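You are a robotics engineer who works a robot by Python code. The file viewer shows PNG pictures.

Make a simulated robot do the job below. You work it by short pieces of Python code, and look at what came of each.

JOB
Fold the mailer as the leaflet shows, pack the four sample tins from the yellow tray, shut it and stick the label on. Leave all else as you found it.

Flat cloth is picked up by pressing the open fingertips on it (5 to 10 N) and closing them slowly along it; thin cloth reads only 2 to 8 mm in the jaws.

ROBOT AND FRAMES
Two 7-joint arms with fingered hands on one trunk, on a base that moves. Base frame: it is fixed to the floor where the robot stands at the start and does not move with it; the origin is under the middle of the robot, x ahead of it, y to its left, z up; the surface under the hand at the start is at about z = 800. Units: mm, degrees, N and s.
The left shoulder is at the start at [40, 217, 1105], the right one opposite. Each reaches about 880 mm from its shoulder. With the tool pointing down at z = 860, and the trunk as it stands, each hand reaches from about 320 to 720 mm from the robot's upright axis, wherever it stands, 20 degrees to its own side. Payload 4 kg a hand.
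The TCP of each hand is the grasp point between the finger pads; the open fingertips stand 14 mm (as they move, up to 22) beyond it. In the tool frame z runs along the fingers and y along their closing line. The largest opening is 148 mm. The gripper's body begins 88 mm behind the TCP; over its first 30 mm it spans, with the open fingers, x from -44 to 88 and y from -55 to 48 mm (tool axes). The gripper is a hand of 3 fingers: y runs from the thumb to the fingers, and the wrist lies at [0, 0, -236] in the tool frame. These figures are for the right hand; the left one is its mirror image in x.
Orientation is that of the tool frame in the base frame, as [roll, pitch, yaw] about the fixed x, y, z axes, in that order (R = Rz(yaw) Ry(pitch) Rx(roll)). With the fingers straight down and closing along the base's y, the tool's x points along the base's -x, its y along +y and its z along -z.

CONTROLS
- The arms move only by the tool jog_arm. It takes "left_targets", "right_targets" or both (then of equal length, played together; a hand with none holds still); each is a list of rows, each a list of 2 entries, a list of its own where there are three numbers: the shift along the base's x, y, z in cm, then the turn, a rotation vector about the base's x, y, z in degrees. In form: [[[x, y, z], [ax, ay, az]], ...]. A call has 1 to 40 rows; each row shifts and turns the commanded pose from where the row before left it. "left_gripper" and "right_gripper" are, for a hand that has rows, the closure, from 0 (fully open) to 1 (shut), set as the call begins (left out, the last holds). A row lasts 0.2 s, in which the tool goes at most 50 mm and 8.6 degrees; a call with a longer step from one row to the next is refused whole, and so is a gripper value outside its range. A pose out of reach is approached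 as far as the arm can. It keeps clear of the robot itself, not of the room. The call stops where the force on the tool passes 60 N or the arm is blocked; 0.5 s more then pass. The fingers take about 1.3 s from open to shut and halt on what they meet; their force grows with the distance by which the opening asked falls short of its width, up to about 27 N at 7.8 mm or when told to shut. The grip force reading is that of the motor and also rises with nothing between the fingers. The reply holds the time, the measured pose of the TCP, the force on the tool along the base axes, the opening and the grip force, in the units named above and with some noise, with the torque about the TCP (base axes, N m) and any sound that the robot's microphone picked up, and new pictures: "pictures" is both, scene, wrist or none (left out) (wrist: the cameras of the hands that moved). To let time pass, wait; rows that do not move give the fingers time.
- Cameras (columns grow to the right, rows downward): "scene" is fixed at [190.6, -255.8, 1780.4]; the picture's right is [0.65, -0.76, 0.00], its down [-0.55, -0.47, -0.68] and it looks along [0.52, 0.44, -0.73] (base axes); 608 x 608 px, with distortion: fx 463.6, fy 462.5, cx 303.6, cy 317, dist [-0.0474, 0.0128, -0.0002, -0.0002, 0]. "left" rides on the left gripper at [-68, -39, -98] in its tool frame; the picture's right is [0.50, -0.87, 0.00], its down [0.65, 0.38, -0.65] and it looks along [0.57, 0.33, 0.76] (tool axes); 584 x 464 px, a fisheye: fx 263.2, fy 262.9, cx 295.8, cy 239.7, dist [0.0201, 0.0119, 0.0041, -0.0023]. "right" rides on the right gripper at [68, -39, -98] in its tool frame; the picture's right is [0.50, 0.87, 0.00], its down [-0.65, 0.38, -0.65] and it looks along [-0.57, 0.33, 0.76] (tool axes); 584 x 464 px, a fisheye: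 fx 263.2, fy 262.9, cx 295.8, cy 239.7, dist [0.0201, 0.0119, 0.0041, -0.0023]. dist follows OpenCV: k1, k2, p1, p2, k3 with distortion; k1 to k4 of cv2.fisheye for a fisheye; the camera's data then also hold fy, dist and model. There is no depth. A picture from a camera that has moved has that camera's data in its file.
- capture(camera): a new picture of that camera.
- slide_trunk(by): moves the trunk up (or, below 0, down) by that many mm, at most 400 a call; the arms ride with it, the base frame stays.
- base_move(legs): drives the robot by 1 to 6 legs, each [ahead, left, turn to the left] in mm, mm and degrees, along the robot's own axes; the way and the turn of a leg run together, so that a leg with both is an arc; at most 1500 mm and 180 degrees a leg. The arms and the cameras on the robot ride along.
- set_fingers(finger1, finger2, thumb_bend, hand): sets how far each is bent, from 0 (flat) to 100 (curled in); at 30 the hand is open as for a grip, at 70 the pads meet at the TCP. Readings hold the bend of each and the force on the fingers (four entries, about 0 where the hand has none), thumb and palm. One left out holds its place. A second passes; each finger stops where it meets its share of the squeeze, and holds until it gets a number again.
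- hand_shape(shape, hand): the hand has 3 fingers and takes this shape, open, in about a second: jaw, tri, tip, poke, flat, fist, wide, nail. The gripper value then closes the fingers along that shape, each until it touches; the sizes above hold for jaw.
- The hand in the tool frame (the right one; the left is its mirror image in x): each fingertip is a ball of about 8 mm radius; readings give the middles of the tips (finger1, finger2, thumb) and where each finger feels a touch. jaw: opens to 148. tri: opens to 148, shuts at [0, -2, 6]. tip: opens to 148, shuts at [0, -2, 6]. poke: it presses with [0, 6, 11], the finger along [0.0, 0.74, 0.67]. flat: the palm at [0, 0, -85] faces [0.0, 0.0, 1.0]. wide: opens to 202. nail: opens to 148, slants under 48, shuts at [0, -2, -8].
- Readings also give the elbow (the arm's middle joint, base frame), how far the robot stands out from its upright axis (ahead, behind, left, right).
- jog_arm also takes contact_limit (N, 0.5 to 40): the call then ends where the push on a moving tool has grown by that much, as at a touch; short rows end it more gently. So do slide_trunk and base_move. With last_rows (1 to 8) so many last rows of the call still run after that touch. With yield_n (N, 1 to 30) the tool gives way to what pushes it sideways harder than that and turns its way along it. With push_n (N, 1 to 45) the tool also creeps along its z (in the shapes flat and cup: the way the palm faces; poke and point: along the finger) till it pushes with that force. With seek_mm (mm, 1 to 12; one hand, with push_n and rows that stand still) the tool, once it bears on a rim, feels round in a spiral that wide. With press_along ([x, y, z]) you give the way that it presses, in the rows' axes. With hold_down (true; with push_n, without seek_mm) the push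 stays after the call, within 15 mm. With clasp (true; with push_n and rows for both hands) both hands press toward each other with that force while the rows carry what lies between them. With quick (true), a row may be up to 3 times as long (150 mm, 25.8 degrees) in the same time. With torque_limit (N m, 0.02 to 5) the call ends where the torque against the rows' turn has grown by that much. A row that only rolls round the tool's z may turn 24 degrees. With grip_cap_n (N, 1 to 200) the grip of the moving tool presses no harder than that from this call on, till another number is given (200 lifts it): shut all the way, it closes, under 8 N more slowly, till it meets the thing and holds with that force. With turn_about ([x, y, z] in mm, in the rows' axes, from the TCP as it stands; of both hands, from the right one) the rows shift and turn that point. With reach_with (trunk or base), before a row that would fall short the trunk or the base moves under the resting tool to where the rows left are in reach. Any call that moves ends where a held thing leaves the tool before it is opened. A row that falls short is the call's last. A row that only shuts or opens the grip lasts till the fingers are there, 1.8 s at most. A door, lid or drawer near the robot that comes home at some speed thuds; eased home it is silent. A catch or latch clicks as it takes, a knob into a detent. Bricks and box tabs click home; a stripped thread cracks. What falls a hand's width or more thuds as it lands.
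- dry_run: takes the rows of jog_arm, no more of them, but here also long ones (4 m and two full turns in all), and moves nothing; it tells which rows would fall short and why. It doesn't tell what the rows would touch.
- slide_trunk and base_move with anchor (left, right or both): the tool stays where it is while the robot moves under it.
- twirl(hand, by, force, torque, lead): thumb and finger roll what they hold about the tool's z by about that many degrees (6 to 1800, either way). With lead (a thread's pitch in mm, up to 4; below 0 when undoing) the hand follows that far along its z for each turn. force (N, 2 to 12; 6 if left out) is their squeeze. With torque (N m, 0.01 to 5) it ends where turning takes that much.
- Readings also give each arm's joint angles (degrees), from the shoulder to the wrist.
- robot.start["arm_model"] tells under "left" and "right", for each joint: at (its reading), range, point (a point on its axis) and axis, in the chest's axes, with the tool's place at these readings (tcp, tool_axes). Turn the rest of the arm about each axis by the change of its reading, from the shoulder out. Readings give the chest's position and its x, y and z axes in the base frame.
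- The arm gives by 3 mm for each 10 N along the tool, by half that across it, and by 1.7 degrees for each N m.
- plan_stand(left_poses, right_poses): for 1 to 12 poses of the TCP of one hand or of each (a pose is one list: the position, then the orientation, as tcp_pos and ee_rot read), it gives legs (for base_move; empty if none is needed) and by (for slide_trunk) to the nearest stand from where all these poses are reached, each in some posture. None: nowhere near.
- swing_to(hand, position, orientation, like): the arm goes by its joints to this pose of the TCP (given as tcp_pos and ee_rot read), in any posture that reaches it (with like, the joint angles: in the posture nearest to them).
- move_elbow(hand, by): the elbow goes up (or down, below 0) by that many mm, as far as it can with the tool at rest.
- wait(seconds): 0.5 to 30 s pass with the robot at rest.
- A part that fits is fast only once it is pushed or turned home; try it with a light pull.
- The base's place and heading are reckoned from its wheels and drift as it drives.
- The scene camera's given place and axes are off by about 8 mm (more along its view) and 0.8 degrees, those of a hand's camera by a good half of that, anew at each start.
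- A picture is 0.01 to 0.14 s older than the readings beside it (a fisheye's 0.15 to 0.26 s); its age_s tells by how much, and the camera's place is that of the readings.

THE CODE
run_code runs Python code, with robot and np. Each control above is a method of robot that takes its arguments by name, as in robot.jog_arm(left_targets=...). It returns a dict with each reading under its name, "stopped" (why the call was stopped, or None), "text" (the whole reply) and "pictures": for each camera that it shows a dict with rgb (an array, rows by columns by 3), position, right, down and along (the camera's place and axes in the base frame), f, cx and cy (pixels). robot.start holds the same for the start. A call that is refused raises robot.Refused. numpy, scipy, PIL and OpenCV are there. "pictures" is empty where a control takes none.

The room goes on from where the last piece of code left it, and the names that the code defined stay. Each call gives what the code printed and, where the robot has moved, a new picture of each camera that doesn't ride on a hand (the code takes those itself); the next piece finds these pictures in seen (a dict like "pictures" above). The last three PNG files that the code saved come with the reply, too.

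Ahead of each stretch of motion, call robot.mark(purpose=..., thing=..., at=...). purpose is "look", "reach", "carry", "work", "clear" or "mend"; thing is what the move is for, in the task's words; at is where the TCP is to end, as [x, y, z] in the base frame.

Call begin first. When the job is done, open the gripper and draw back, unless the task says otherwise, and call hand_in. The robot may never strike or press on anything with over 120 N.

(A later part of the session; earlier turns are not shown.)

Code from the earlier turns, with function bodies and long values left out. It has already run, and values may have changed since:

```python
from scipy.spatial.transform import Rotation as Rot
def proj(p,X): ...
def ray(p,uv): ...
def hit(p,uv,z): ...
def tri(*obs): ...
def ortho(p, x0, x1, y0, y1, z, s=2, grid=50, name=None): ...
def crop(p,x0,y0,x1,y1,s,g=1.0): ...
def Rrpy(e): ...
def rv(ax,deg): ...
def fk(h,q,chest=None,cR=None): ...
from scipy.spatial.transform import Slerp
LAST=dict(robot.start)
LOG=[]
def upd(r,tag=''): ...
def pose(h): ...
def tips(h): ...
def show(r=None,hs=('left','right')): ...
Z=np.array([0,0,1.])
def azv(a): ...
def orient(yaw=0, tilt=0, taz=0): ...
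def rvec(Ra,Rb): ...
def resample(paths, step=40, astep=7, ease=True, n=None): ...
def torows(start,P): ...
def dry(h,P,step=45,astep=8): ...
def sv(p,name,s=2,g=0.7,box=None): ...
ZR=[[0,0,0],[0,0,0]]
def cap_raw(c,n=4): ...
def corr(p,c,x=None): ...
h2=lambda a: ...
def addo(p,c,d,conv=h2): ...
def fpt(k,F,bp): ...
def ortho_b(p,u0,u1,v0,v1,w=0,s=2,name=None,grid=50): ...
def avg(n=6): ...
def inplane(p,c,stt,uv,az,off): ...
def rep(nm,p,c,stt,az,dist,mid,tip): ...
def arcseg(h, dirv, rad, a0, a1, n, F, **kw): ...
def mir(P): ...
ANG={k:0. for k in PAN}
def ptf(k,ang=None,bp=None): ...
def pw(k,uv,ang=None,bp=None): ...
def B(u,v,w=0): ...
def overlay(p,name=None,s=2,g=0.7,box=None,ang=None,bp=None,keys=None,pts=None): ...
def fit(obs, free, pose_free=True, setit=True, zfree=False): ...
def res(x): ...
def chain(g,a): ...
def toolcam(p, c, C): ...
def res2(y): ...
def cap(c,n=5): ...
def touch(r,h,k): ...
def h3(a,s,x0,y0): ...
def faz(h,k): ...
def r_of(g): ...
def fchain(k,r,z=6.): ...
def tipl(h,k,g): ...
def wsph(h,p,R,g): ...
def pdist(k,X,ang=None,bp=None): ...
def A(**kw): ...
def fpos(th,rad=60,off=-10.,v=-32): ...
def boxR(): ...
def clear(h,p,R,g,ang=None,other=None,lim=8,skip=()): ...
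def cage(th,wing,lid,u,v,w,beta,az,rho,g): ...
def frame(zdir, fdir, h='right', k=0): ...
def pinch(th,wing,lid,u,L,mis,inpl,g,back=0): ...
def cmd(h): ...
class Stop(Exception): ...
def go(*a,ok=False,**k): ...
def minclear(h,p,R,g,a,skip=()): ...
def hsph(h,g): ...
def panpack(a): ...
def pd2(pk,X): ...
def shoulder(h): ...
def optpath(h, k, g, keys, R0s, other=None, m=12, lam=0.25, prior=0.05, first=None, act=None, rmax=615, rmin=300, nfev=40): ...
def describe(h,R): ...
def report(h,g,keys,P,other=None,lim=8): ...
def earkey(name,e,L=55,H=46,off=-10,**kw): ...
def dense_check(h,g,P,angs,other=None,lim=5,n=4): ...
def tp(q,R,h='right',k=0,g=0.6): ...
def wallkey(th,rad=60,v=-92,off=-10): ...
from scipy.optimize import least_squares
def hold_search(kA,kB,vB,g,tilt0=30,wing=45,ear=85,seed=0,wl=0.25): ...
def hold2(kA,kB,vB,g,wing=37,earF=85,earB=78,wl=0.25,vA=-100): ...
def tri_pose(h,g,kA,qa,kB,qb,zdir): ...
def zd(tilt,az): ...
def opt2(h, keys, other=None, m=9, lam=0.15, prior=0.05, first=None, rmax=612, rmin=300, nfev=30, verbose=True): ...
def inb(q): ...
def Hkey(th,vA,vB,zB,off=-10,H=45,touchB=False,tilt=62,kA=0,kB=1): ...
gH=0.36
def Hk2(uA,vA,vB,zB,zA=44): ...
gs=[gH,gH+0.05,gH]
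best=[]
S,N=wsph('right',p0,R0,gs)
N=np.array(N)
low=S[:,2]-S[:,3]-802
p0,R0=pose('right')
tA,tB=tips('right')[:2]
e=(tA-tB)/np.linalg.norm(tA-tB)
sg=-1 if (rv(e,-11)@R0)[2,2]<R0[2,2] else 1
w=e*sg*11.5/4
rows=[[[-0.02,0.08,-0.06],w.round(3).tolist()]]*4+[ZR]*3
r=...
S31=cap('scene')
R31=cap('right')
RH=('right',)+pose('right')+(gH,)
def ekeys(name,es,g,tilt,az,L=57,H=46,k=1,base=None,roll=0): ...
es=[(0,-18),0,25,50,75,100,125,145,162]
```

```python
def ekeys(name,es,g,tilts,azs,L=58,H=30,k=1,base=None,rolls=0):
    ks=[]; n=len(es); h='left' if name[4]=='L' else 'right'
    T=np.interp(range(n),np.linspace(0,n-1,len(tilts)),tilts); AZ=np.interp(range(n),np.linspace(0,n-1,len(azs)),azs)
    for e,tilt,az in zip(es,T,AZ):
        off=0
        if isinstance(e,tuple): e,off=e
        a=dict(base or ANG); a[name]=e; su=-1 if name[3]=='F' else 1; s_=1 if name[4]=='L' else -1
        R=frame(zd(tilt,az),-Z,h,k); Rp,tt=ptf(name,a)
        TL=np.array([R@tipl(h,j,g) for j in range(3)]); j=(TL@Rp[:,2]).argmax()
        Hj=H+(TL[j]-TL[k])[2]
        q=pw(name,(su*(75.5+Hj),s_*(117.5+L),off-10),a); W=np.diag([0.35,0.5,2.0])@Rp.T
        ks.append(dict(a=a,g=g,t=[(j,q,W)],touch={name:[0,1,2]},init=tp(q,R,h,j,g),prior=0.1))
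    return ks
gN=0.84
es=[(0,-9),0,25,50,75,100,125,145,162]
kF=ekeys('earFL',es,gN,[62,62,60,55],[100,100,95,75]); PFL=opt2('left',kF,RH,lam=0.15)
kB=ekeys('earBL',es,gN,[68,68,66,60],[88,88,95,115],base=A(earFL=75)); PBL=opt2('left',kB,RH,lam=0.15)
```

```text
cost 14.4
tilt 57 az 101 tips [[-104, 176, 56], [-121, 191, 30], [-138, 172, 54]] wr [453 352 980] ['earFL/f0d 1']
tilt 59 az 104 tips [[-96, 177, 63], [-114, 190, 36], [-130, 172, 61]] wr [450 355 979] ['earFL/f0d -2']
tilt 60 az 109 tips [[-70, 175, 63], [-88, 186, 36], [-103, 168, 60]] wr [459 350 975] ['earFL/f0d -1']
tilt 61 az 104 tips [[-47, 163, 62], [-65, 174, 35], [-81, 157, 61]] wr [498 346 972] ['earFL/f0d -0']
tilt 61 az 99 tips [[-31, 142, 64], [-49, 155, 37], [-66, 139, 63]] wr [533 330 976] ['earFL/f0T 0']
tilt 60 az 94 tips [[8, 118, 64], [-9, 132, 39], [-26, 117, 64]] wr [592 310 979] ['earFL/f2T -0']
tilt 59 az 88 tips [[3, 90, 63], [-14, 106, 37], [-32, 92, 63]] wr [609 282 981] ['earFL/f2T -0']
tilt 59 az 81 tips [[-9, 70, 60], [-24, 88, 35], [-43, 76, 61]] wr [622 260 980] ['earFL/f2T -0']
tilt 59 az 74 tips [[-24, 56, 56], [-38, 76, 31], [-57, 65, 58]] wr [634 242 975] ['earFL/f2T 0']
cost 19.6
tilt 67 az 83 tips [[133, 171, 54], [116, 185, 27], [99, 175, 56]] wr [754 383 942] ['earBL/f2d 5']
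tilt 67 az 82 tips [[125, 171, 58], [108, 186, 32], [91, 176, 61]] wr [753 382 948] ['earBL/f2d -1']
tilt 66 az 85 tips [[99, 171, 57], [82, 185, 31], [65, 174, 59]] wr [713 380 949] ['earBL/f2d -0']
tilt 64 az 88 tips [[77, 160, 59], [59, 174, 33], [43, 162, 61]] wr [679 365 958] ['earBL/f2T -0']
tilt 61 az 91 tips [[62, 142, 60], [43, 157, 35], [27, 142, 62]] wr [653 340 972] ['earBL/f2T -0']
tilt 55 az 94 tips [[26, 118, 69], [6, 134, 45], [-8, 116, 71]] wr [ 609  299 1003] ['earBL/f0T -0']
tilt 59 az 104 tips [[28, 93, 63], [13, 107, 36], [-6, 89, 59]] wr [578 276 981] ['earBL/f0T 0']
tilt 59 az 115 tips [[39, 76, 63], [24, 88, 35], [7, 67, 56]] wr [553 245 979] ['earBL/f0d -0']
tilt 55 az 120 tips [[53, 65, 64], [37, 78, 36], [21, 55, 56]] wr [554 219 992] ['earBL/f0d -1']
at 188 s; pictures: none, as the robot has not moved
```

```python
def ekeys1(name,es,g,tilts,azs,L=57,H=46,k=1,base=None,rolls=(0,0)):
    ks=[]; n=len(es); h='left' if name[4]=='L' else 'right'
    I=lambda v:np.interp(range(n),np.linspace(0,n-1,len(v)),v)
    for e,tilt,az,ro in zip(es,I(tilts),I(azs),I(rolls)):
        off=0
        if isinstance(e,tuple): e,off=e
        a=dict(base or ANG); a[name]=e; su=-1 if name[3]=='F' else 1; s_=1 if name[4]=='L' else -1
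        R=frame(zd(tilt,az),-Z,h,k)@rv(Z,ro); Rp,tt=ptf(name,a)
        q=pw(name,(su*(75.5+H),s_*(117.5+L),off-10),a); W=np.diag([0.5,0.7,2.5])@Rp.T
        ks.append(dict(a=a,g=g,t=[(k,q,W)],touch={name:[k]},init=tp(q,R,h,k,g),prior=0.08,m=8))
    return ks
gE=0.6
kF=ekeys1('earFL',es,gE,[62,62,62,62],[103,100,95,88]); PFL=opt2('left',kF,RH,lam=0.2)
kB=ekeys1('earBL',es,gE,[78,76,68,62],[92,95,105,120],base=A(earFL=75)); PBL=opt2('left',kB,RH,lam=0.2)
```

```text
cost 0.3
tilt 62 az 100 tips [[-66, 152, 92], [-101, 175, 42], [-130, 144, 92]] wr [476 341 991] []
tilt 62 az 100 tips [[-57, 152, 94], [-93, 175, 44], [-122, 144, 94]] wr [486 342 993] ['earFL/f1T -0']
tilt 62 az 99 tips [[-33, 151, 98], [-68, 173, 48], [-97, 144, 98]] wr [513 342 997] ['earFL/f1T -0']
tilt 62 az 98 tips [[-11, 138, 101], [-46, 162, 51], [-76, 132, 101]] wr [ 539  332 1000] ['earFL/f1T -0']
tilt 62 az 97 tips [[3, 118, 103], [-31, 142, 54], [-61, 113, 103]] wr [ 560  314 1002] ['earFL/f1T -0']
tilt 62 az 96 tips [[8, 93, 104], [-26, 117, 54], [-57, 89, 104]] wr [ 570  290 1003] ['earFL/f1T 0']
tilt 62 az 94 tips [[2, 67, 103], [-31, 93, 54], [-63, 66, 103]] wr [ 571  266 1002] ['earFL/f1T -0']
tilt 62 az 93 tips [[-10, 50, 102], [-42, 77, 52], [-75, 50, 102]] wr [ 564  249 1001] ['earFL/f1T -0']
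tilt 62 az 92 tips [[-24, 40, 99], [-56, 66, 50], [-89, 40, 99]] wr [553 238 998] ['earFL/f1T -0']
cost 393.9
tilt 75 az 92 tips [[131, 160, 99], [98, 174, 44], [66, 161, 99]] wr [701 383 943] []
tilt 75 az 92 tips [[122, 161, 100], [90, 175, 45], [57, 161, 99]] wr [692 383 946] ['earBL/f1d -0']
tilt 75 az 98 tips [[99, 162, 101], [65, 173, 46], [34, 156, 101]] wr [647 378 947] ['earBL/f1T 0']
tilt 73 az 102 tips [[63, 148, 109], [41, 163, 50], [-1, 142, 95]] wr [599 357 958] ['earBL/f1T -0']
tilt 72 az 104 tips [[57, 129, 107], [27, 142, 50], [-7, 118, 101]] wr [584 333 964] ['earBL/f1T 0']
tilt 70 az 108 tips [[56, 107, 105], [22, 117, 51], [-7, 91, 103]] wr [569 302 969] ['earBL/f1T -0']
tilt 70 az 114 tips [[62, 85, 105], [27, 93, 50], [0, 63, 102]] wr [555 269 969] ['earBL/f1T -0']
tilt 72 az 121 tips [[68, 71, 108], [38, 76, 50], [10, 43, 98]] wr [538 241 962] ['earBL/f1T 0']
tilt 57 az 131 tips [[105, 77, 87], [54, 68, 48], [62, 31, 101]] wr [ 558  193 1014] ['lid/f0m 4', 'earBL/f1T -1', 'wingL/f0p -9']
at 188 s; pictures: none, as the robot has not moved
```

```python
for ro in(1,-1):
    kB=ekeys1('earBL',es,gE,[76,74,70,68],[92,98,108,122],base=A(earFL=75),rolls=(0,8*ro,16*ro,34*ro)); P=opt2('left',kB,RH,lam=0.2)
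    if ro==1: PB1=P
    else: PB2=P
```

```text
cost 7.7
tilt 75 az 93 tips [[129, 160, 100], [98, 175, 44], [64, 160, 98]] wr [697 382 944] []
tilt 75 az 94 tips [[120, 161, 101], [90, 175, 45], [55, 161, 98]] wr [686 382 946] ['earBL/f1d 0']
tilt 75 az 98 tips [[99, 162, 101], [65, 173, 46], [34, 156, 101]] wr [644 378 946] ['earBL/f1T 0']
tilt 73 az 101 tips [[62, 147, 109], [42, 162, 50], [-1, 142, 94]] wr [602 358 957] ['earBL/f1T -0']
tilt 71 az 104 tips [[48, 125, 110], [27, 142, 51], [-15, 119, 94]] wr [580 331 965] ['earBL/f1T -0']
tilt 70 az 107 tips [[41, 100, 111], [22, 117, 51], [-21, 91, 92]] wr [562 300 969] ['earBL/f1T 0']
tilt 69 az 111 tips [[44, 75, 111], [27, 93, 50], [-16, 64, 89]] wr [555 268 970] ['earBL/f1T -0']
tilt 69 az 114 tips [[53, 57, 110], [39, 77, 49], [-6, 44, 84]] wr [554 245 970] ['earBL/f1T 0']
tilt 69 az 117 tips [[64, 46, 109], [52, 66, 48], [7, 33, 81]] wr [558 231 969] ['earBL/f1T 0']
cost 105.3
tilt 74 az 93 tips [[133, 159, 97], [98, 174, 44], [68, 159, 100]] wr [703 380 950] []
tilt 73 az 92 tips [[125, 160, 97], [90, 176, 45], [60, 159, 101]] wr [695 380 952] ['earBL/f1d -0']
tilt 73 az 101 tips [[107, 165, 95], [65, 173, 47], [44, 153, 105]] wr [640 373 955] ['earBL/f1T -0']
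tilt 72 az 110 tips [[91, 162, 92], [42, 162, 48], [33, 138, 108]] wr [589 351 961] ['earBL/f1T 0']
tilt 73 az 121 tips [[67, 146, 101], [26, 142, 51], [11, 114, 108]] wr [532 314 961] ['earBL/f1T -0']
tilt 73 az 119 tips [[66, 123, 99], [21, 117, 52], [10, 92, 111]] wr [535 294 960] ['earBL/f1T 0']
tilt 73 az 106 tips [[97, 107, 65], [34, 97, 52], [57, 83, 111]] wr [617 300 950] ['earBL/f1T -0']
tilt 74 az 121 tips [[101, 106, 76], [44, 83, 54], [61, 73, 116]] wr [565 269 950] ['earBL/f1T -0']
tilt 77 az 127 tips [[107, 100, 73], [54, 70, 49], [69, 64, 112]] wr [552 249 933] ['earBL/f1T -0']
at 188 s; pictures: none, as the robot has not moved
```

```python
PBL=PB1; kB=ekeys1('earBL',es,gE,[76,74,70,68],[92,98,108,122],base=A(earFL=75),rolls=(0,8,16,34))
def transit(h,Pa,Pb,pts,g,a,other,m=14,ts=None,verbose=True):
    sl=Slerp([0,1],Rot.from_matrix([Pa[1],Pb[1]])); ts=ts or np.linspace(0,1,len(pts)+2)[1:-1]
    gs=g if isinstance(g,list) else [g]*len(pts)
    ks=[dict(a=a,g=gg,t=[(None,q,[.2,.2,.2])],init=(np.array(q,float),sl(t).as_matrix()),prior=0.4,m=m) for t,q,gg in zip(ts,pts,gs)]
    return opt2(h,ks,other,lam=0.0,verbose=verbose)
pl,Rl=pose('left'); print(inb(pl),inb(PFL[0][0]),np.linalg.norm(rvec(Rl,PFL[0][1])))
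up=(pl+[0,0,22],Rl)
T1=transit('left',up,PFL[0],[B(0,245,75),B(-25,232,112),B(-62,212,125),B(-95,190,112)],[0.3,0.5,0.6,0.6],ANG,RH,ts=[0.08,0.3,0.58,0.85])
dense_check('left',[0.11,0.3,0.5,0.6,0.6,0.6],[up]+T1+PFL[:1],ANG,RH,8)
print(dry('left',[up]+T1+PFL))
# release of the front ear and way to the back ear
aF=A(earFL=75)
kr=ekeys1('earFL',[(135,-1),(105,-3)],gE,[62,62],[93,96]); Pr=[tp(kr[0]['t'][0][1],PFL[7][1],'left',1,gE),tp(kr[1]['t'][0][1],PFL[5][1],'left',1,gE)]
T2=transit('left',Pr[-1],PBL[0],[B(-12,150,86),B(25,198,84),B(75,212,80),B(102,196,79)],gE,aF,RH,m=12)
dense_check('left',gE,Pr[-1:]+T2+PBL[:1],aF,RH,8)
print(dry('left',[up]+T1+PFL+Pr+T2+PBL))
```

```text
[  7.17 251.06  12.6 ] [-99.87 162.25  78.48] 121.61207131572891
cost 7.2
tilt 6 az 140 tips [[11, 303, 66], [-56, 224, 66], [46, 206, 75]] wr [ 591  239 1112] []
tilt 21 az 138 tips [[1, 268, 103], [-67, 230, 95], [-4, 193, 122]] wr [ 521  266 1134] []
tilt 39 az 114 tips [[-20, 227, 119], [-83, 225, 101], [-60, 180, 142]] wr [ 494  325 1111] []
tilt 56 az 104 tips [[-53, 188, 117], [-102, 205, 77], [-114, 168, 129]] wr [ 473  357 1043] []
{'4:earFL/f1T': 7.0}
every row is in reach
left fingertips at the last pose, as now bent (base frame): [[627.0, 14.0, 905.0], [561.0, 61.0, 806.0], [499.0, 7.0, 905.0]]
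cost 0.0
tilt 65 az 95 tips [[21, 138, 101], [-12, 161, 49], [-44, 135, 100]] wr [582 341 989] []
tilt 67 az 95 tips [[58, 186, 99], [25, 207, 47], [-7, 184, 99]] wr [618 395 977] []
tilt 70 az 94 tips [[107, 200, 96], [76, 219, 43], [42, 199, 95]] wr [669 416 963] []
tilt 73 az 94 tips [[134, 185, 96], [103, 202, 41], [69, 184, 94]] wr [699 405 952] []
{'0:earFL/f1d': -7.0, '0:earFL/f1T': -7.0}
every row is in reach
left fingertips at the last pose, as now bent (base frame): [[704.0, 31.0, 926.0], [680.0, 67.0, 807.0], [594.0, -2.0, 871.0]]
at 188 s; pictures: scene
```

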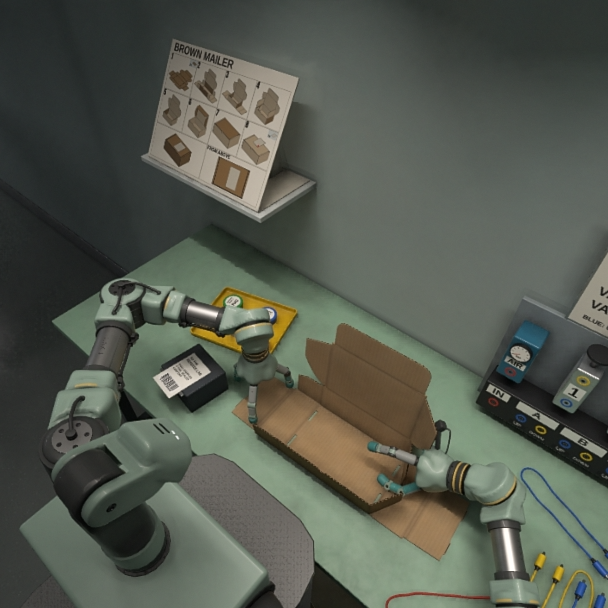

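```python
robot.mark(purpose='reach',thing='left front ear of the mailer',at=PFL[0][0].round().tolist())
r=go(left=[up],start={'left':cmd('left')},step=20,ease=False)
r=go(left=T1+PFL[:1],lg=gE,step=35,astep=8); show(r)
print([inb(t).round() for t in tips('left')])
L32=cap('left',3);S32=cap('scene',3)
overlay(S32,'a.png',4,0.7,(200,260,490,550));overlay(L32,'c.png',2)
```

```text
stopped: None | clock 193.4
left p [511.3, 137.0, 879.2] rot [-136.9, 50.1, 150.8] F [0.2, -0.3, 0.5] T [-0.02, -0.02, 0.01] w 58.6 gf 0.1 ff [0.0, 0.0, 0.0, 0.0, 0.1, 0.1]
   tips [[545.0, 128.5, 893.6], [510.9, 149.2, 843.4], [481.5, 117.3, 892.5]] q [56.8, 77.1, -79.2, 137.0, -77.5, 29.9, -115.0] bend [54.0, 54.0, 54.0]
right p [658.4, -101.2, 854.8] rot [-116.8, -21.4, 17.0] F [0.7, -0.2, 21.2] T [-0.49, 0.65, 0.05] w 94.6 gf 0.0 ff [0.8, 21.0, 0.0, 0.0, 0.0, 0.0]
   tips [[712.8, -92.9, 846.6], [628.1, -118.4, 811.6], [633.6, -77.0, 898.2]] q [49.2, 44.8, -52.2, 92.0, -80.6, 78.8, -116.2] bend [45.0, 44.0, 44.0]
   > right_still pressing with: 22
   > right_touch: [[40.5, 24.2, 6.0], [-51.9, 35.0, 8.8], -]
   > left joints allow a turn about the tool's z of: [60.0, -330.0]
[array([-68., 153.,  92.]), array([-101.,  176.,   41.]), array([-132.,  145.,   90.])]
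at 193 s; pictures: scene, a.png, c.png
```

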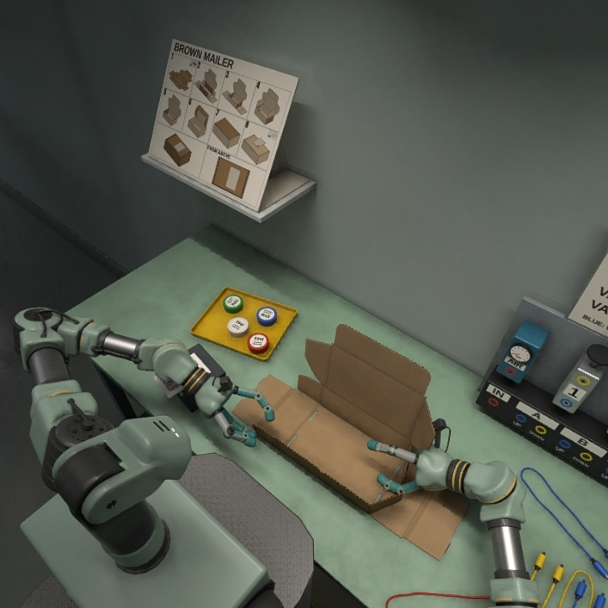

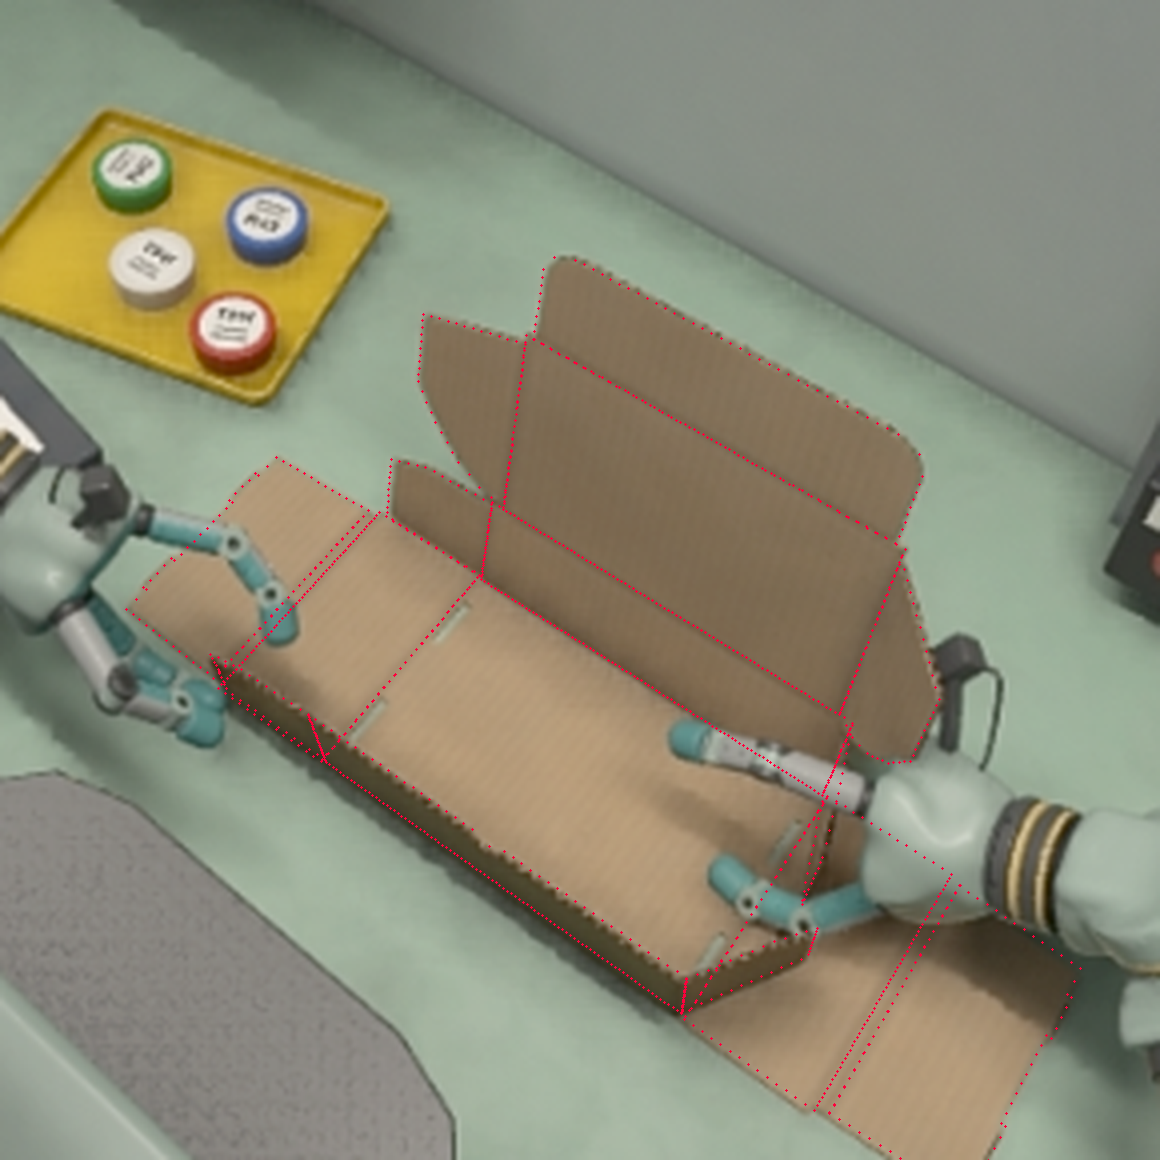

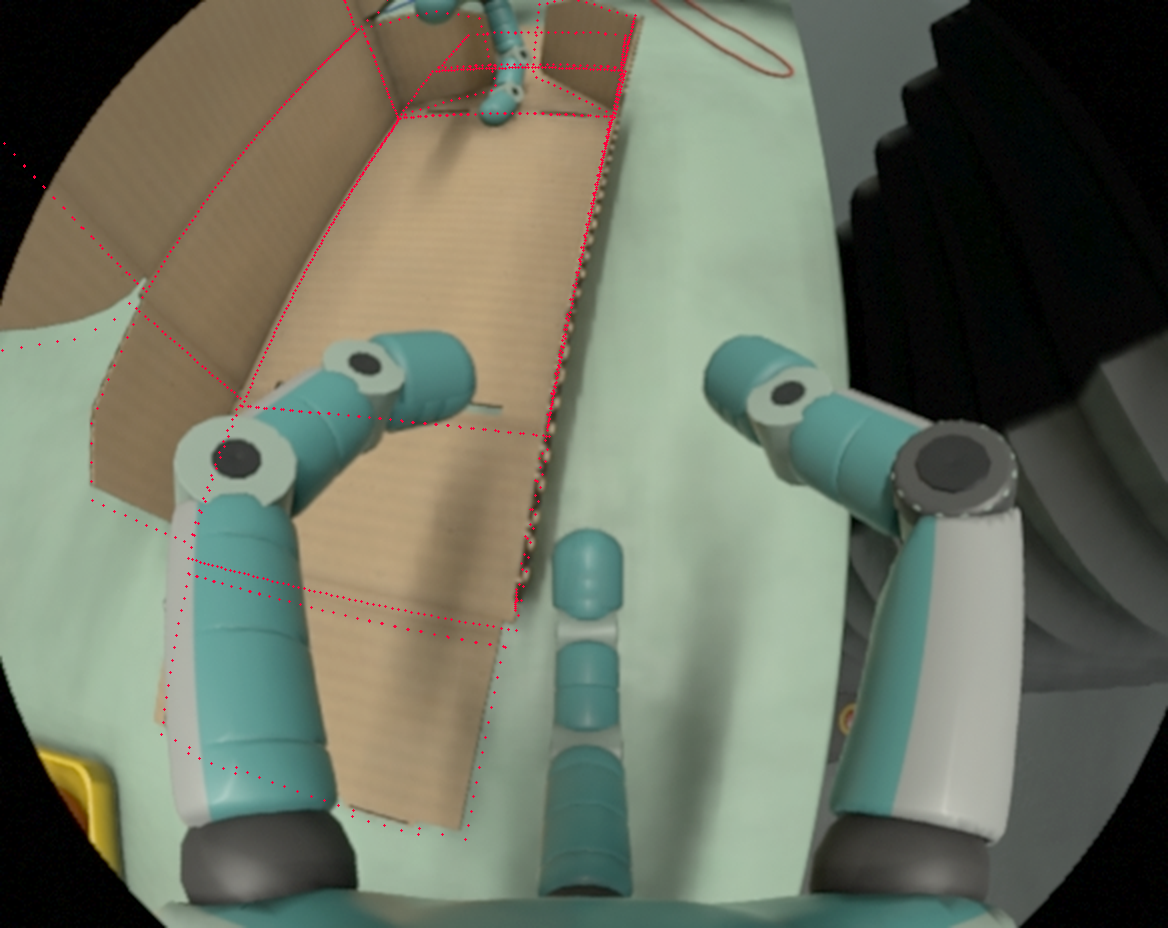

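```python
robot.mark(purpose='work',thing='left front ear of the mailer',at=PFL[-1][0].round().tolist())
r=go(left=PFL[1:],step=16,astep=6,still=4); print(r.get('left_mean force'),LAST['left_finger forces'])
Lov=cap('left',2)
r=upd(robot.wait(seconds=3)); print(r.get('left_mean force'),LAST['left_finger forces']); show(r,('right',))
robot.mark(purpose='reach',thing='left back ear of the mailer',at=PBL[0][0].round().tolist())
r=go(left=Pr+T2[:3],step=28,astep=7); show(r,('left',))
L33=cap('left',3);S33=cap('scene',3)
ANG['earFL']=75
overlay(S33,'a.png',4,0.7,(200,260,490,550));overlay(L33,'c.png',2);overlay(Lov,'b.png',1.5,ang=A(earFL=158))
```

```text
[0.58, 0.45, 0.64] [0.0, 0.7, 0.0, 0.1, 0.0, 0.0]
[0.49, 0.26, 0.08] [0.0, 0.3, 0.1, 0.0, 0.0, 0.1]
stopped: None | clock 199.7
right p [659.1, -101.8, 853.9] rot [-116.8, -21.4, 17.1] F [0.1, -2.3, 21.9] T [-0.46, 0.76, 0.0] w 95.1 gf 0.1 ff [0.6, 22.9, 0.1, 0.1, 0.0, 0.0]
   tips [[713.1, -92.9, 845.4], [627.9, -118.1, 811.7], [634.2, -77.6, 897.3]] q [49.5, 44.9, -52.2, 92.2, -80.6, 78.9, -116.0] bend [44.0, 44.0, 44.0]
   > left_mean force: [0.49, 0.26, 0.08]
   > left_touch: [-, [35.6, 13.6, 15.6], -]
   > right_mean force: [0.22, -2.01, 22.41]
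   > right_still pressing with: 22
   > right_touch: [[42.2, 24.4, 6.3], [-52.5, 35.5, 7.4], -]
stopped: None | clock 202.0
left p [683.4, 196.2, 880.8] rot [-127.3, 55.2, 152.0] F [-0.6, 0.0, 0.8] T [-0.02, -0.02, 0.0] w 59.3 gf 0.0 ff [0.0, 0.0, 0.0, 0.0, 0.0, 0.0]
   tips [[715.6, 186.0, 897.4], [684.2, 203.1, 843.5], [651.3, 181.8, 895.4]] q [58.5, 58.8, -67.9, 87.9, -54.8, 69.3, -165.0] bend [54.0, 54.0, 54.0]
   > right_still pressing with: 22
   > right_touch: [[42.6, 24.1, 6.3], [-51.4, 35.7, 8.2], -]
   > left joints allow a turn about the tool's z of: [10.0, -360.0]
at 202 s; pictures: scene, a.png, c.png, b.png
```

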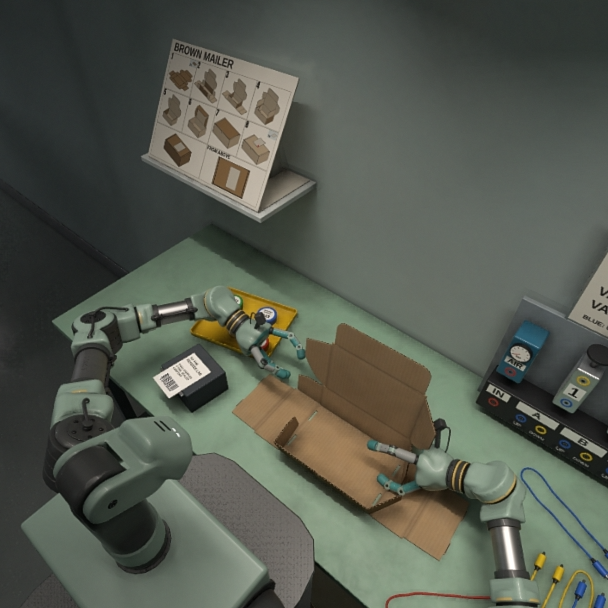

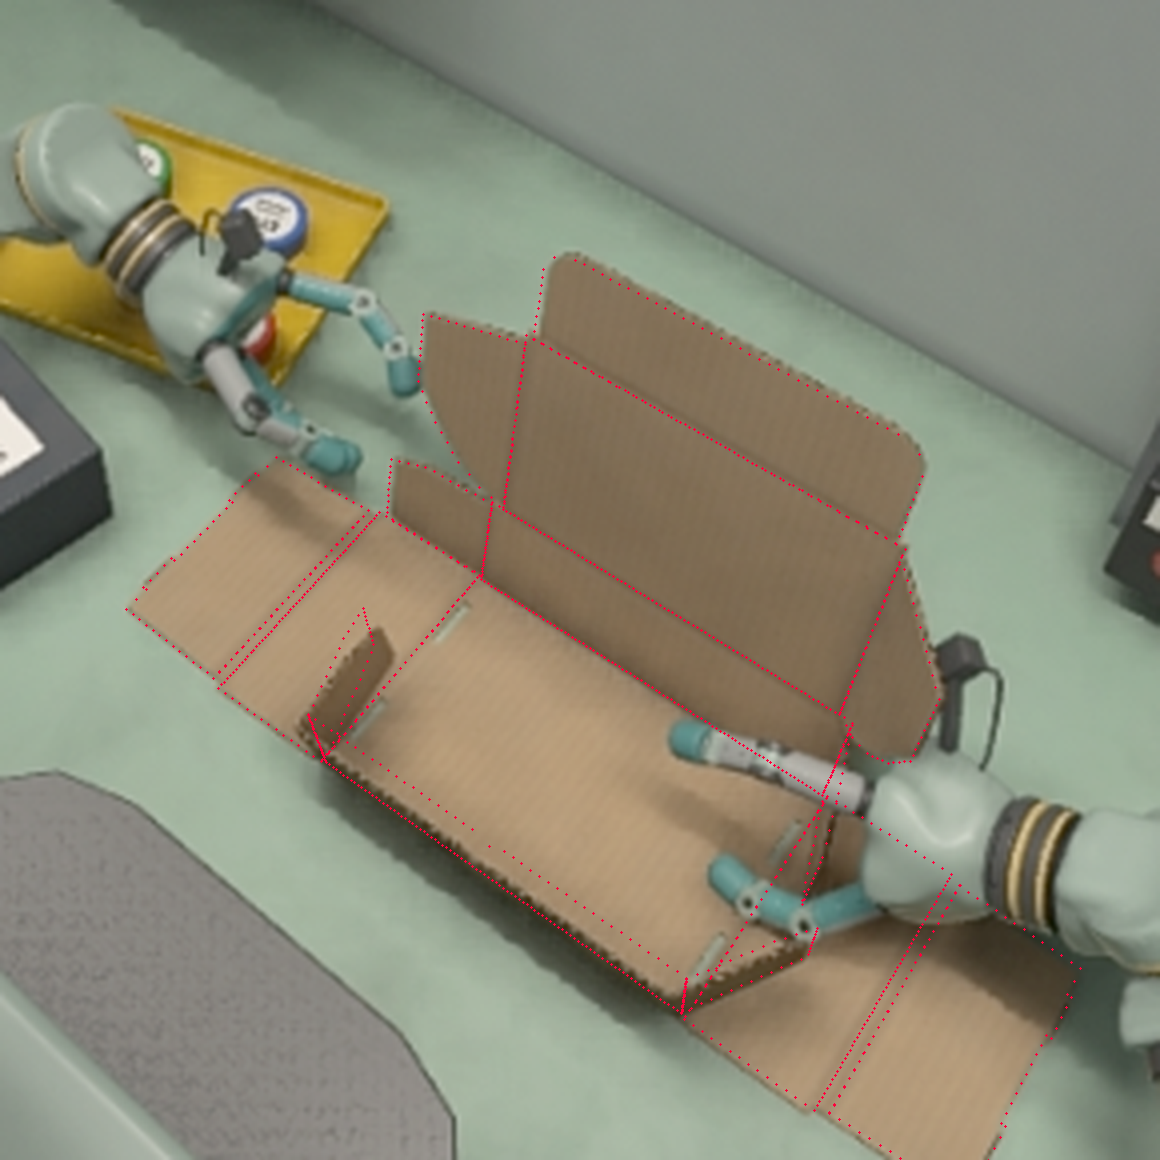

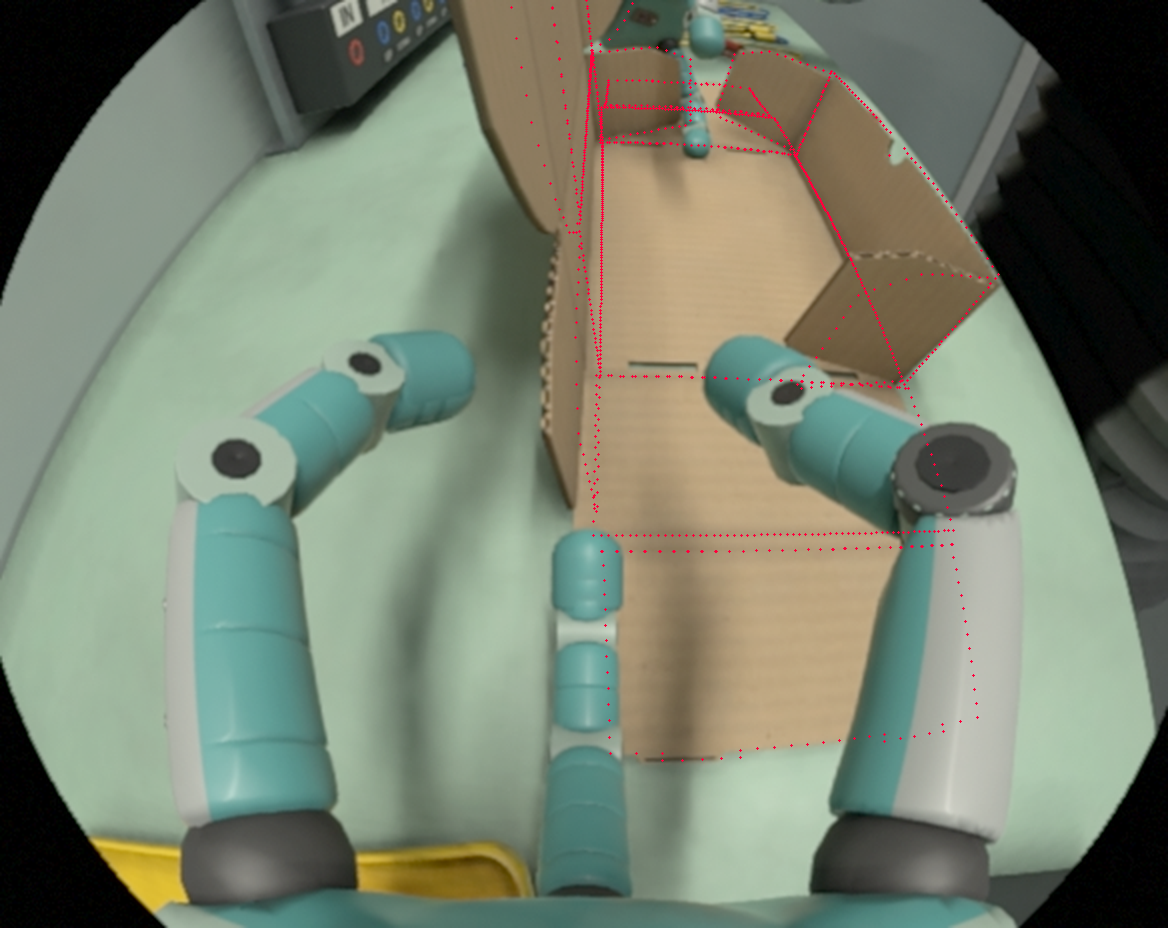

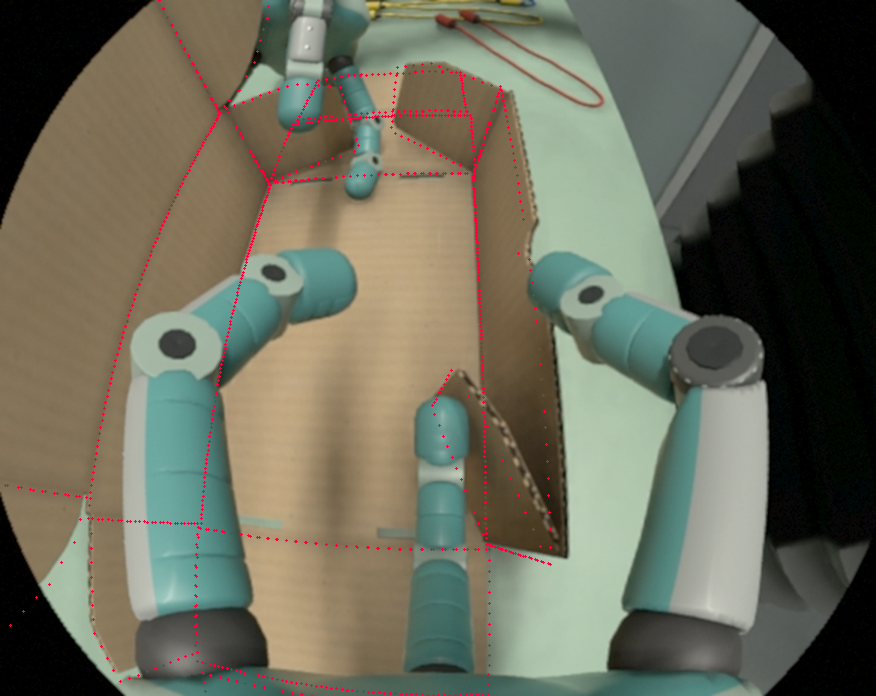

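```python
r=upd(robot.capture(camera='left')); print(r['clock'],r['pictures']['left'].get('age_s')); show(None)
L34=cap('left',4);S34=cap('scene',4); print(robot.capture(camera='left')['clock'])
ANG.update(earFL=93,front=72)
overlay(S34,'a.png',4,0.7,(200,260,490,550));overlay(L34,'c.png',2)
```

```text
Traceback (most recent call last):
  File "code100", line 1, in <module>
    r=upd(robot.capture(camera='left')); print(r['clock'],r['pictures']['left'].get('age_s')); show(None)
                                               ~^^^^^^^^^
KeyError: 'clock'
at 202 s; pictures: none, as the robot has not moved
```

```python
r=robot.capture(camera='left'); print(r['text'][:600],r['pictures']['left'].get('age_s'))
L34=cap('left',4);S34=cap('scene',4)
ANG.update(earFL=93,front=72)
overlay(S34,'a.png',4,0.7,(200,260,490,550));overlay(L34,'c.png',2)
print(np.array(L34['position'])-L33['position'],np.abs(L34['rgb'].astype(float)-L33['rgb']).mean())
```

```text
taken 0.221
[0. 0. 0.] 2.496134959061565
at 202 s; pictures: a.png, c.png
```

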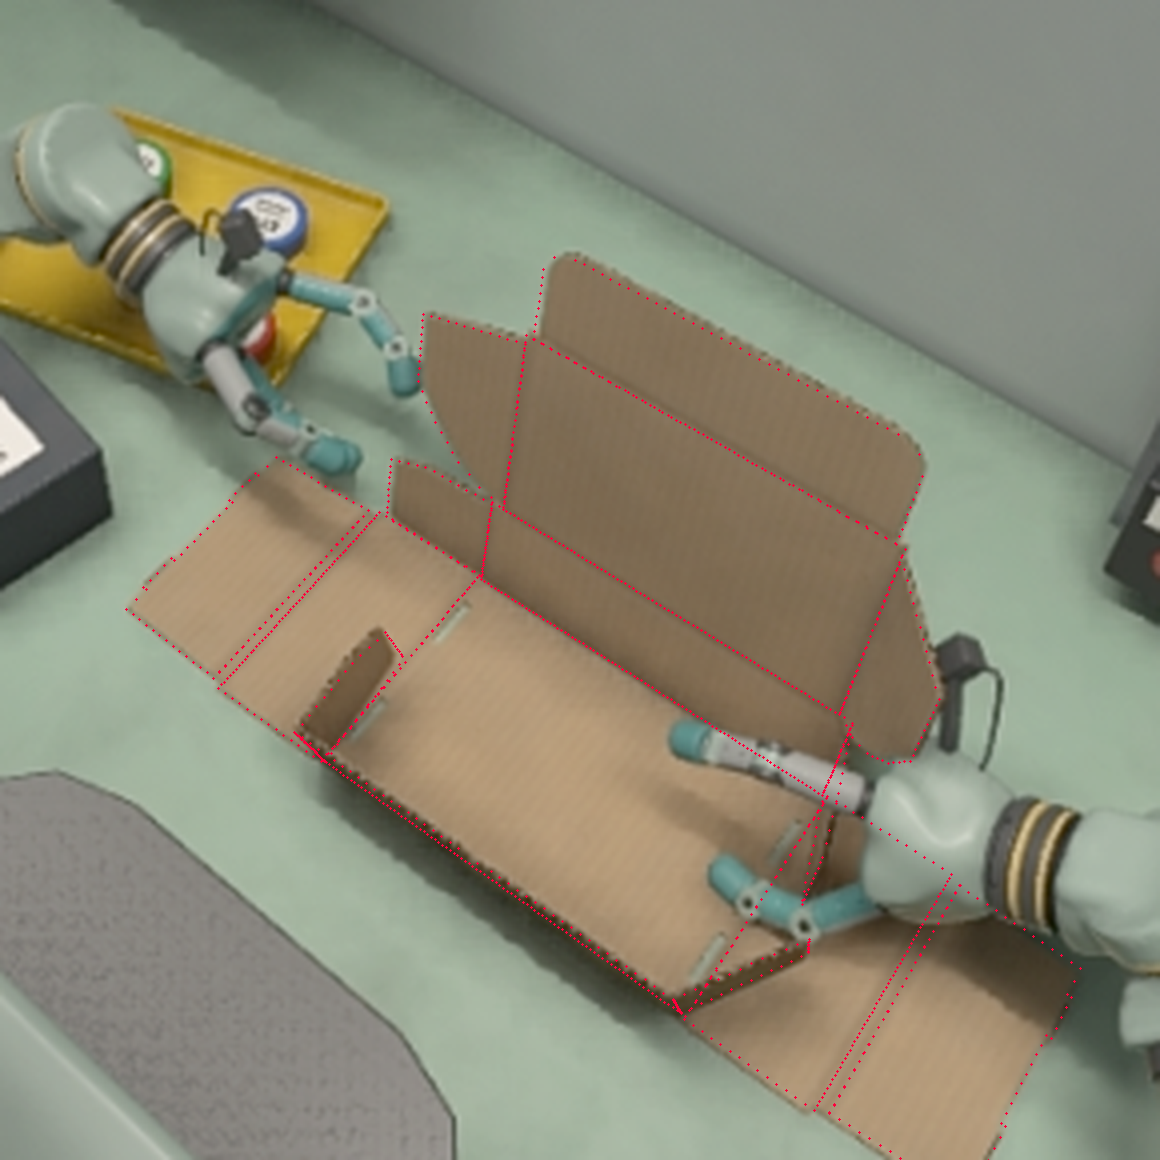

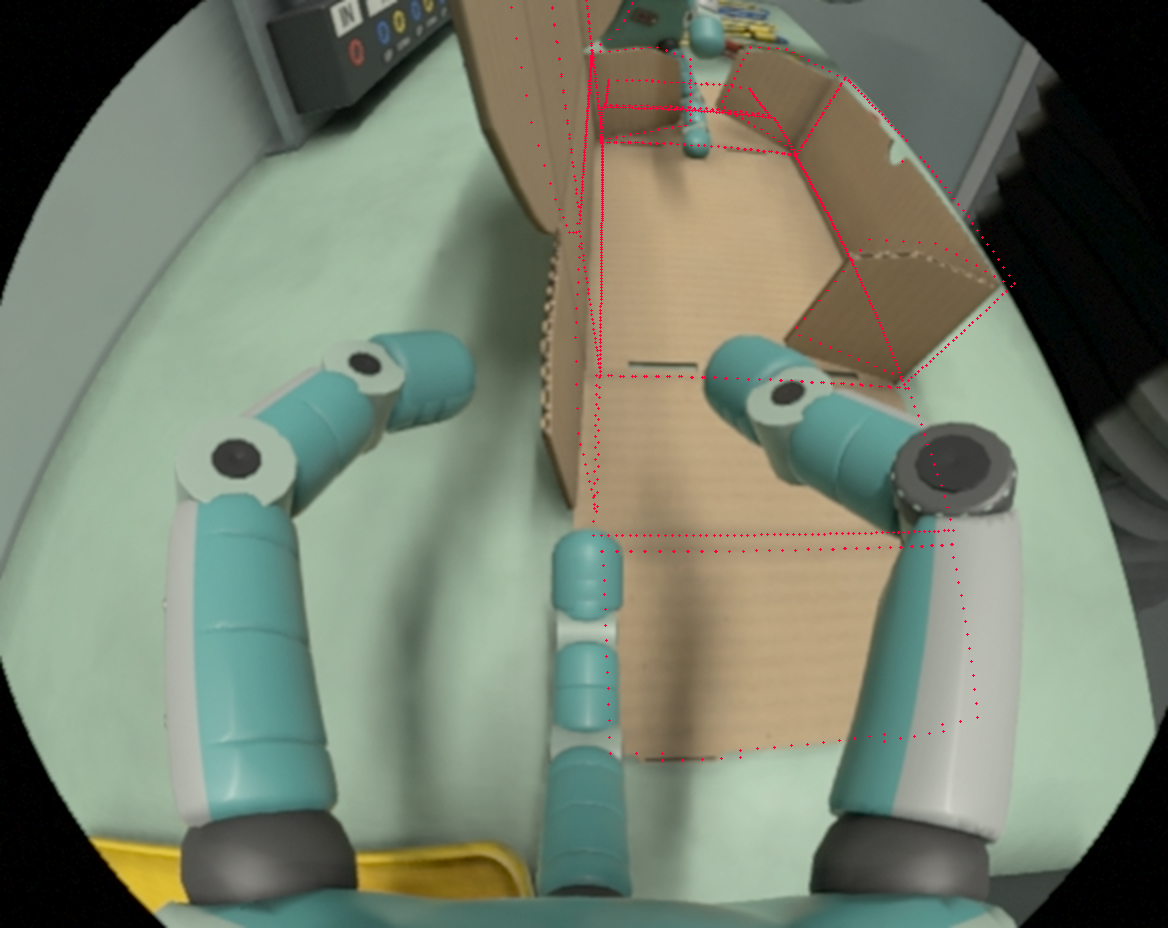

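```python
ANG.update(earFL=92,front=73)
kB=ekeys1('earBL',es,gE,[76,74,70,68],[92,98,108,122],rolls=(0,8,16,34))
for K,P in zip(kB,PB1): K['init']=P
PBL=opt2('left',kB,RH,lam=0.2)
aB=A(earBL=92)
kr=ekeys1('earBL',[(135,-1),(105,-3)],gE,[62,62],[93,96]); Pr=[tp(kr[0]['t'][0][1],PBL[7][1],'left',1,gE),tp(kr[1]['t'][0][1],PBL[5][1],'left',1,gE)]
def fkey(th,off,v,tilt=62,az=108,H=50):
    a=A(earBL=92,front=th); q=pw('front',(-75.5-H,v,off),a); R=frame(zd(tilt,az),-Z,'left',1); Rp,_=ptf('front',a)
    return dict(a=a,g=gE,t=[(1,q,np.diag([0.7,0.7,2.5])@Rp.T)],touch={'front':[1]},init=tp(q,R,'left',1,gE),prior=0.1,m=8)
kW=[fkey(73,-20,128),fkey(73,-17,102),fkey(73,-10,100),fkey(82,-10,100),fkey(90,-10,100)]
PWL=opt2('left',kW,RH,lam=0.3)
T3=transit('left',Pr[-1],PWL[0],[B(0,138,84),B(-50,140,84),B(-92,134,82)],gE,aB,RH,m=10)
dense_check('left',gE,Pr[-1:]+T3+PWL[:2],aB,RH,8)
print(dry('left',T2[3:]+PBL+Pr+T3+PWL))
```

```text
cost 7.2
tilt 75 az 93 tips [[129, 160, 100], [98, 175, 44], [64, 160, 98]] wr [696 382 945] []
tilt 75 az 94 tips [[120, 161, 101], [90, 175, 45], [55, 161, 98]] wr [686 382 946] ['earBL/f1d -0']
tilt 75 az 98 tips [[99, 162, 101], [65, 173, 46], [34, 156, 101]] wr [644 378 946] ['earBL/f1T 0']
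tilt 73 az 102 tips [[62, 147, 110], [42, 162, 50], [-1, 142, 95]] wr [602 358 957] ['earBL/f1T -0']
tilt 71 az 104 tips [[48, 125, 110], [27, 142, 51], [-15, 118, 94]] wr [579 331 965] ['earBL/f1T 0']
tilt 70 az 107 tips [[41, 100, 111], [22, 117, 51], [-21, 91, 92]] wr [562 300 969] ['earBL/f1T 0']
tilt 69 az 111 tips [[44, 75, 111], [27, 93, 50], [-16, 64, 89]] wr [555 268 971] ['earBL/f1T -0']
tilt 69 az 114 tips [[53, 57, 110], [39, 77, 49], [-6, 44, 85]] wr [554 245 971] ['earBL/f1T -0']
tilt 69 az 117 tips [[65, 46, 109], [52, 66, 48], [7, 33, 81]] wr [559 231 969] ['earBL/f1T 0']
cost 11.2
tilt 69 az 101 tips [[-71, 114, 93], [-109, 128, 43], [-135, 103, 97]] wr [468 311 965] []
tilt 70 az 101 tips [[-65, 90, 92], [-106, 102, 43], [-128, 78, 99]] wr [473 288 961] []
tilt 72 az 104 tips [[-55, 91, 92], [-100, 99, 45], [-118, 76, 103]] wr [472 286 958] ['front/f1T 0']
tilt 72 az 106 tips [[-47, 94, 94], [-93, 99, 48], [-108, 76, 107]] wr [472 286 959] ['front/f1T 0']
tilt 72 az 107 tips [[-39, 95, 96], [-86, 99, 50], [-100, 75, 109]] wr [475 284 963] ['front/f1T 0']
cost 0.3
tilt 70 az 105 tips [[31, 131, 109], [6, 147, 51], [-32, 122, 96]] wr [556 332 970] []
tilt 69 az 104 tips [[-18, 133, 103], [-47, 148, 47], [-82, 123, 96]] wr [510 331 969] []
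tilt 69 az 102 tips [[-58, 127, 98], [-92, 142, 45], [-123, 117, 97]] wr [475 324 967] []
{'0:earBL/f1T': -2.0, '1:earFL/f2T': 8.0, '3:earFL/f0T': 8.0, '4:front/f1T': 7.0}
every row is in reach
left fingertips at the last pose, as now bent (base frame): [[578.0, 71.0, 898.0], [532.0, 73.0, 852.0], [518.0, 48.0, 911.0]]
at 202 s; pictures: scene
```

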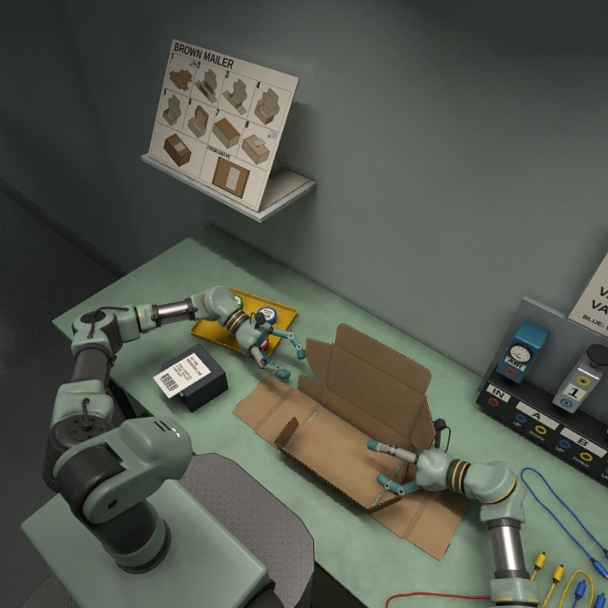

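```python
print([ (d['clock'],d.get('left_elbow')) for t,d in LOG[-7:] if 'clock' in d])
robot.mark(purpose='work',thing='left back ear of the mailer',at=PBL[-1][0].round().tolist())
r=go(left=T2[3:]+PBL,step=17,astep=6,still=4); print(r.get('left_mean force'),LAST['left_finger forces']); show(r)
Lov=cap('left',2)
r=upd(robot.wait(seconds=2.5)); print(r.get('left_mean force'),LAST['left_finger forces'])
robot.mark(purpose='mend',thing='front wall of the mailer (it sagged outward)',at=PWL[-1][0].round().tolist())
r=go(left=Pr+T3+PWL[:2],step=28,astep=7,still=1); show(r); print(LAST['left_elbow'])
L35=cap('left',3);S35=cap('scene',3)
ANG['earBL']=92
overlay(S35,'a.png',4,0.7,(200,260,490,550));overlay(L35,'c.png',2);overlay(Lov,'b.png',1.5,ang=A(earBL=160))
```

```text
[(187.6, [477.1, 473.6, 1068.9]), (189.4, [479.5, 472.0, 1084.7]), (193.4, [316.1, 567.4, 1049.2]), (196.7, [444.2, 495.6, 1022.2]), (199.7, [444.2, 495.6, 1022.2]), (202.0, [407.4, 513.9, 997.7])]
[1.67, 28.64, 7.26] [27.3, 10.9, 0.1, 0.0, 0.1, 14.4]
stopped: None | clock 206.6
left p [658.9, 45.5, 888.0] rot [-165.3, 70.0, 131.9] F [0.8, 27.0, 7.2] T [-1.35, 0.87, -0.03] w 59.3 gf 0.1 ff [27.3, 10.9, 0.1, 0.0, 0.1, 14.4]
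   tips [[687.7, 40.3, 916.7], [666.5, 55.5, 855.7], [628.4, 22.6, 888.9]] q [59.2, 53.0, -78.2, 123.3, -132.7, 22.0, -74.8] bend [53.0, 56.0, 54.0]
right p [657.2, -107.5, 855.1] rot [-116.1, -22.4, 16.1] F [-7.2, -19.2, 20.8] T [0.3, 0.16, -0.3] w 94.9 gf 0.1 ff [0.0, 27.2, 0.0, 0.1, 0.0, 13.5]
   tips [[711.4, -99.2, 847.5], [629.1, -121.6, 812.9], [632.0, -83.7, 898.5]] q [47.8, 45.6, -51.1, 92.0, -79.6, 78.2, -118.0] bend [44.0, 46.0, 45.0]
   > left_mean force: [1.67, 28.64, 7.26]
   > left_touch: [[-51.1, 24.2, -45.5], [29.3, 17.0, 13.8], -]
   > right_mean force: [-7.3, -20.65, 20.71]
   > right_still pressing with: 22
   > right_touch: [-, [-48.9, 34.8, 9.1], -]
   > left joints allow a turn about the tool's z of: [130.0, -330.0]
[0.23, 26.29, 6.95] [34.0, 21.1, 0.0, 0.0, 0.0, 16.6]
stopped: None | clock 212.2
left p [517.2, 60.5, 876.3] rot [-125.7, 50.7, 161.5] F [-1.3, 1.5, 0.0] T [-0.04, -0.07, 0.1] w 60.0 gf 0.0 ff [2.2, 0.0, 0.0, 0.0, 0.0, 0.0]
   tips [[556.9, 53.6, 893.1], [513.3, 68.2, 838.9], [488.7, 41.5, 893.1]] q [68.8, 64.5, -98.3, 138.7, -111.7, 12.9, -68.7] bend [51.0, 54.0, 54.0]
right p [657.5, -104.8, 856.4] rot [-117.2, -20.7, 17.3] F [-2.9, -5.4, 23.6] T [-0.83, 0.95, 0.16] w 98.4 gf 0.2 ff [0.5, 23.1, 0.0, 0.1, 0.1, 0.0]
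   tips [[711.4, -95.9, 847.3], [624.5, -123.9, 810.2], [633.0, -80.2, 899.8]] q [50.0, 45.1, -52.4, 92.3, -80.8, 79.7, -115.4] bend [44.0, 42.0, 44.0]
   > left_touch: [[-53.3, 30.0, -4.2], -, -]
   > right_still pressing with: 22
   > right_touch: [[43.3, 25.7, 0.3], [-55.6, 37.9, 7.0], -]
   > left joints allow a turn about the tool's z of: [160.0, -320.0]
[391.7, 532.7, 1031.7]
at 212 s; pictures: scene, a.png, c.png, b.png
```

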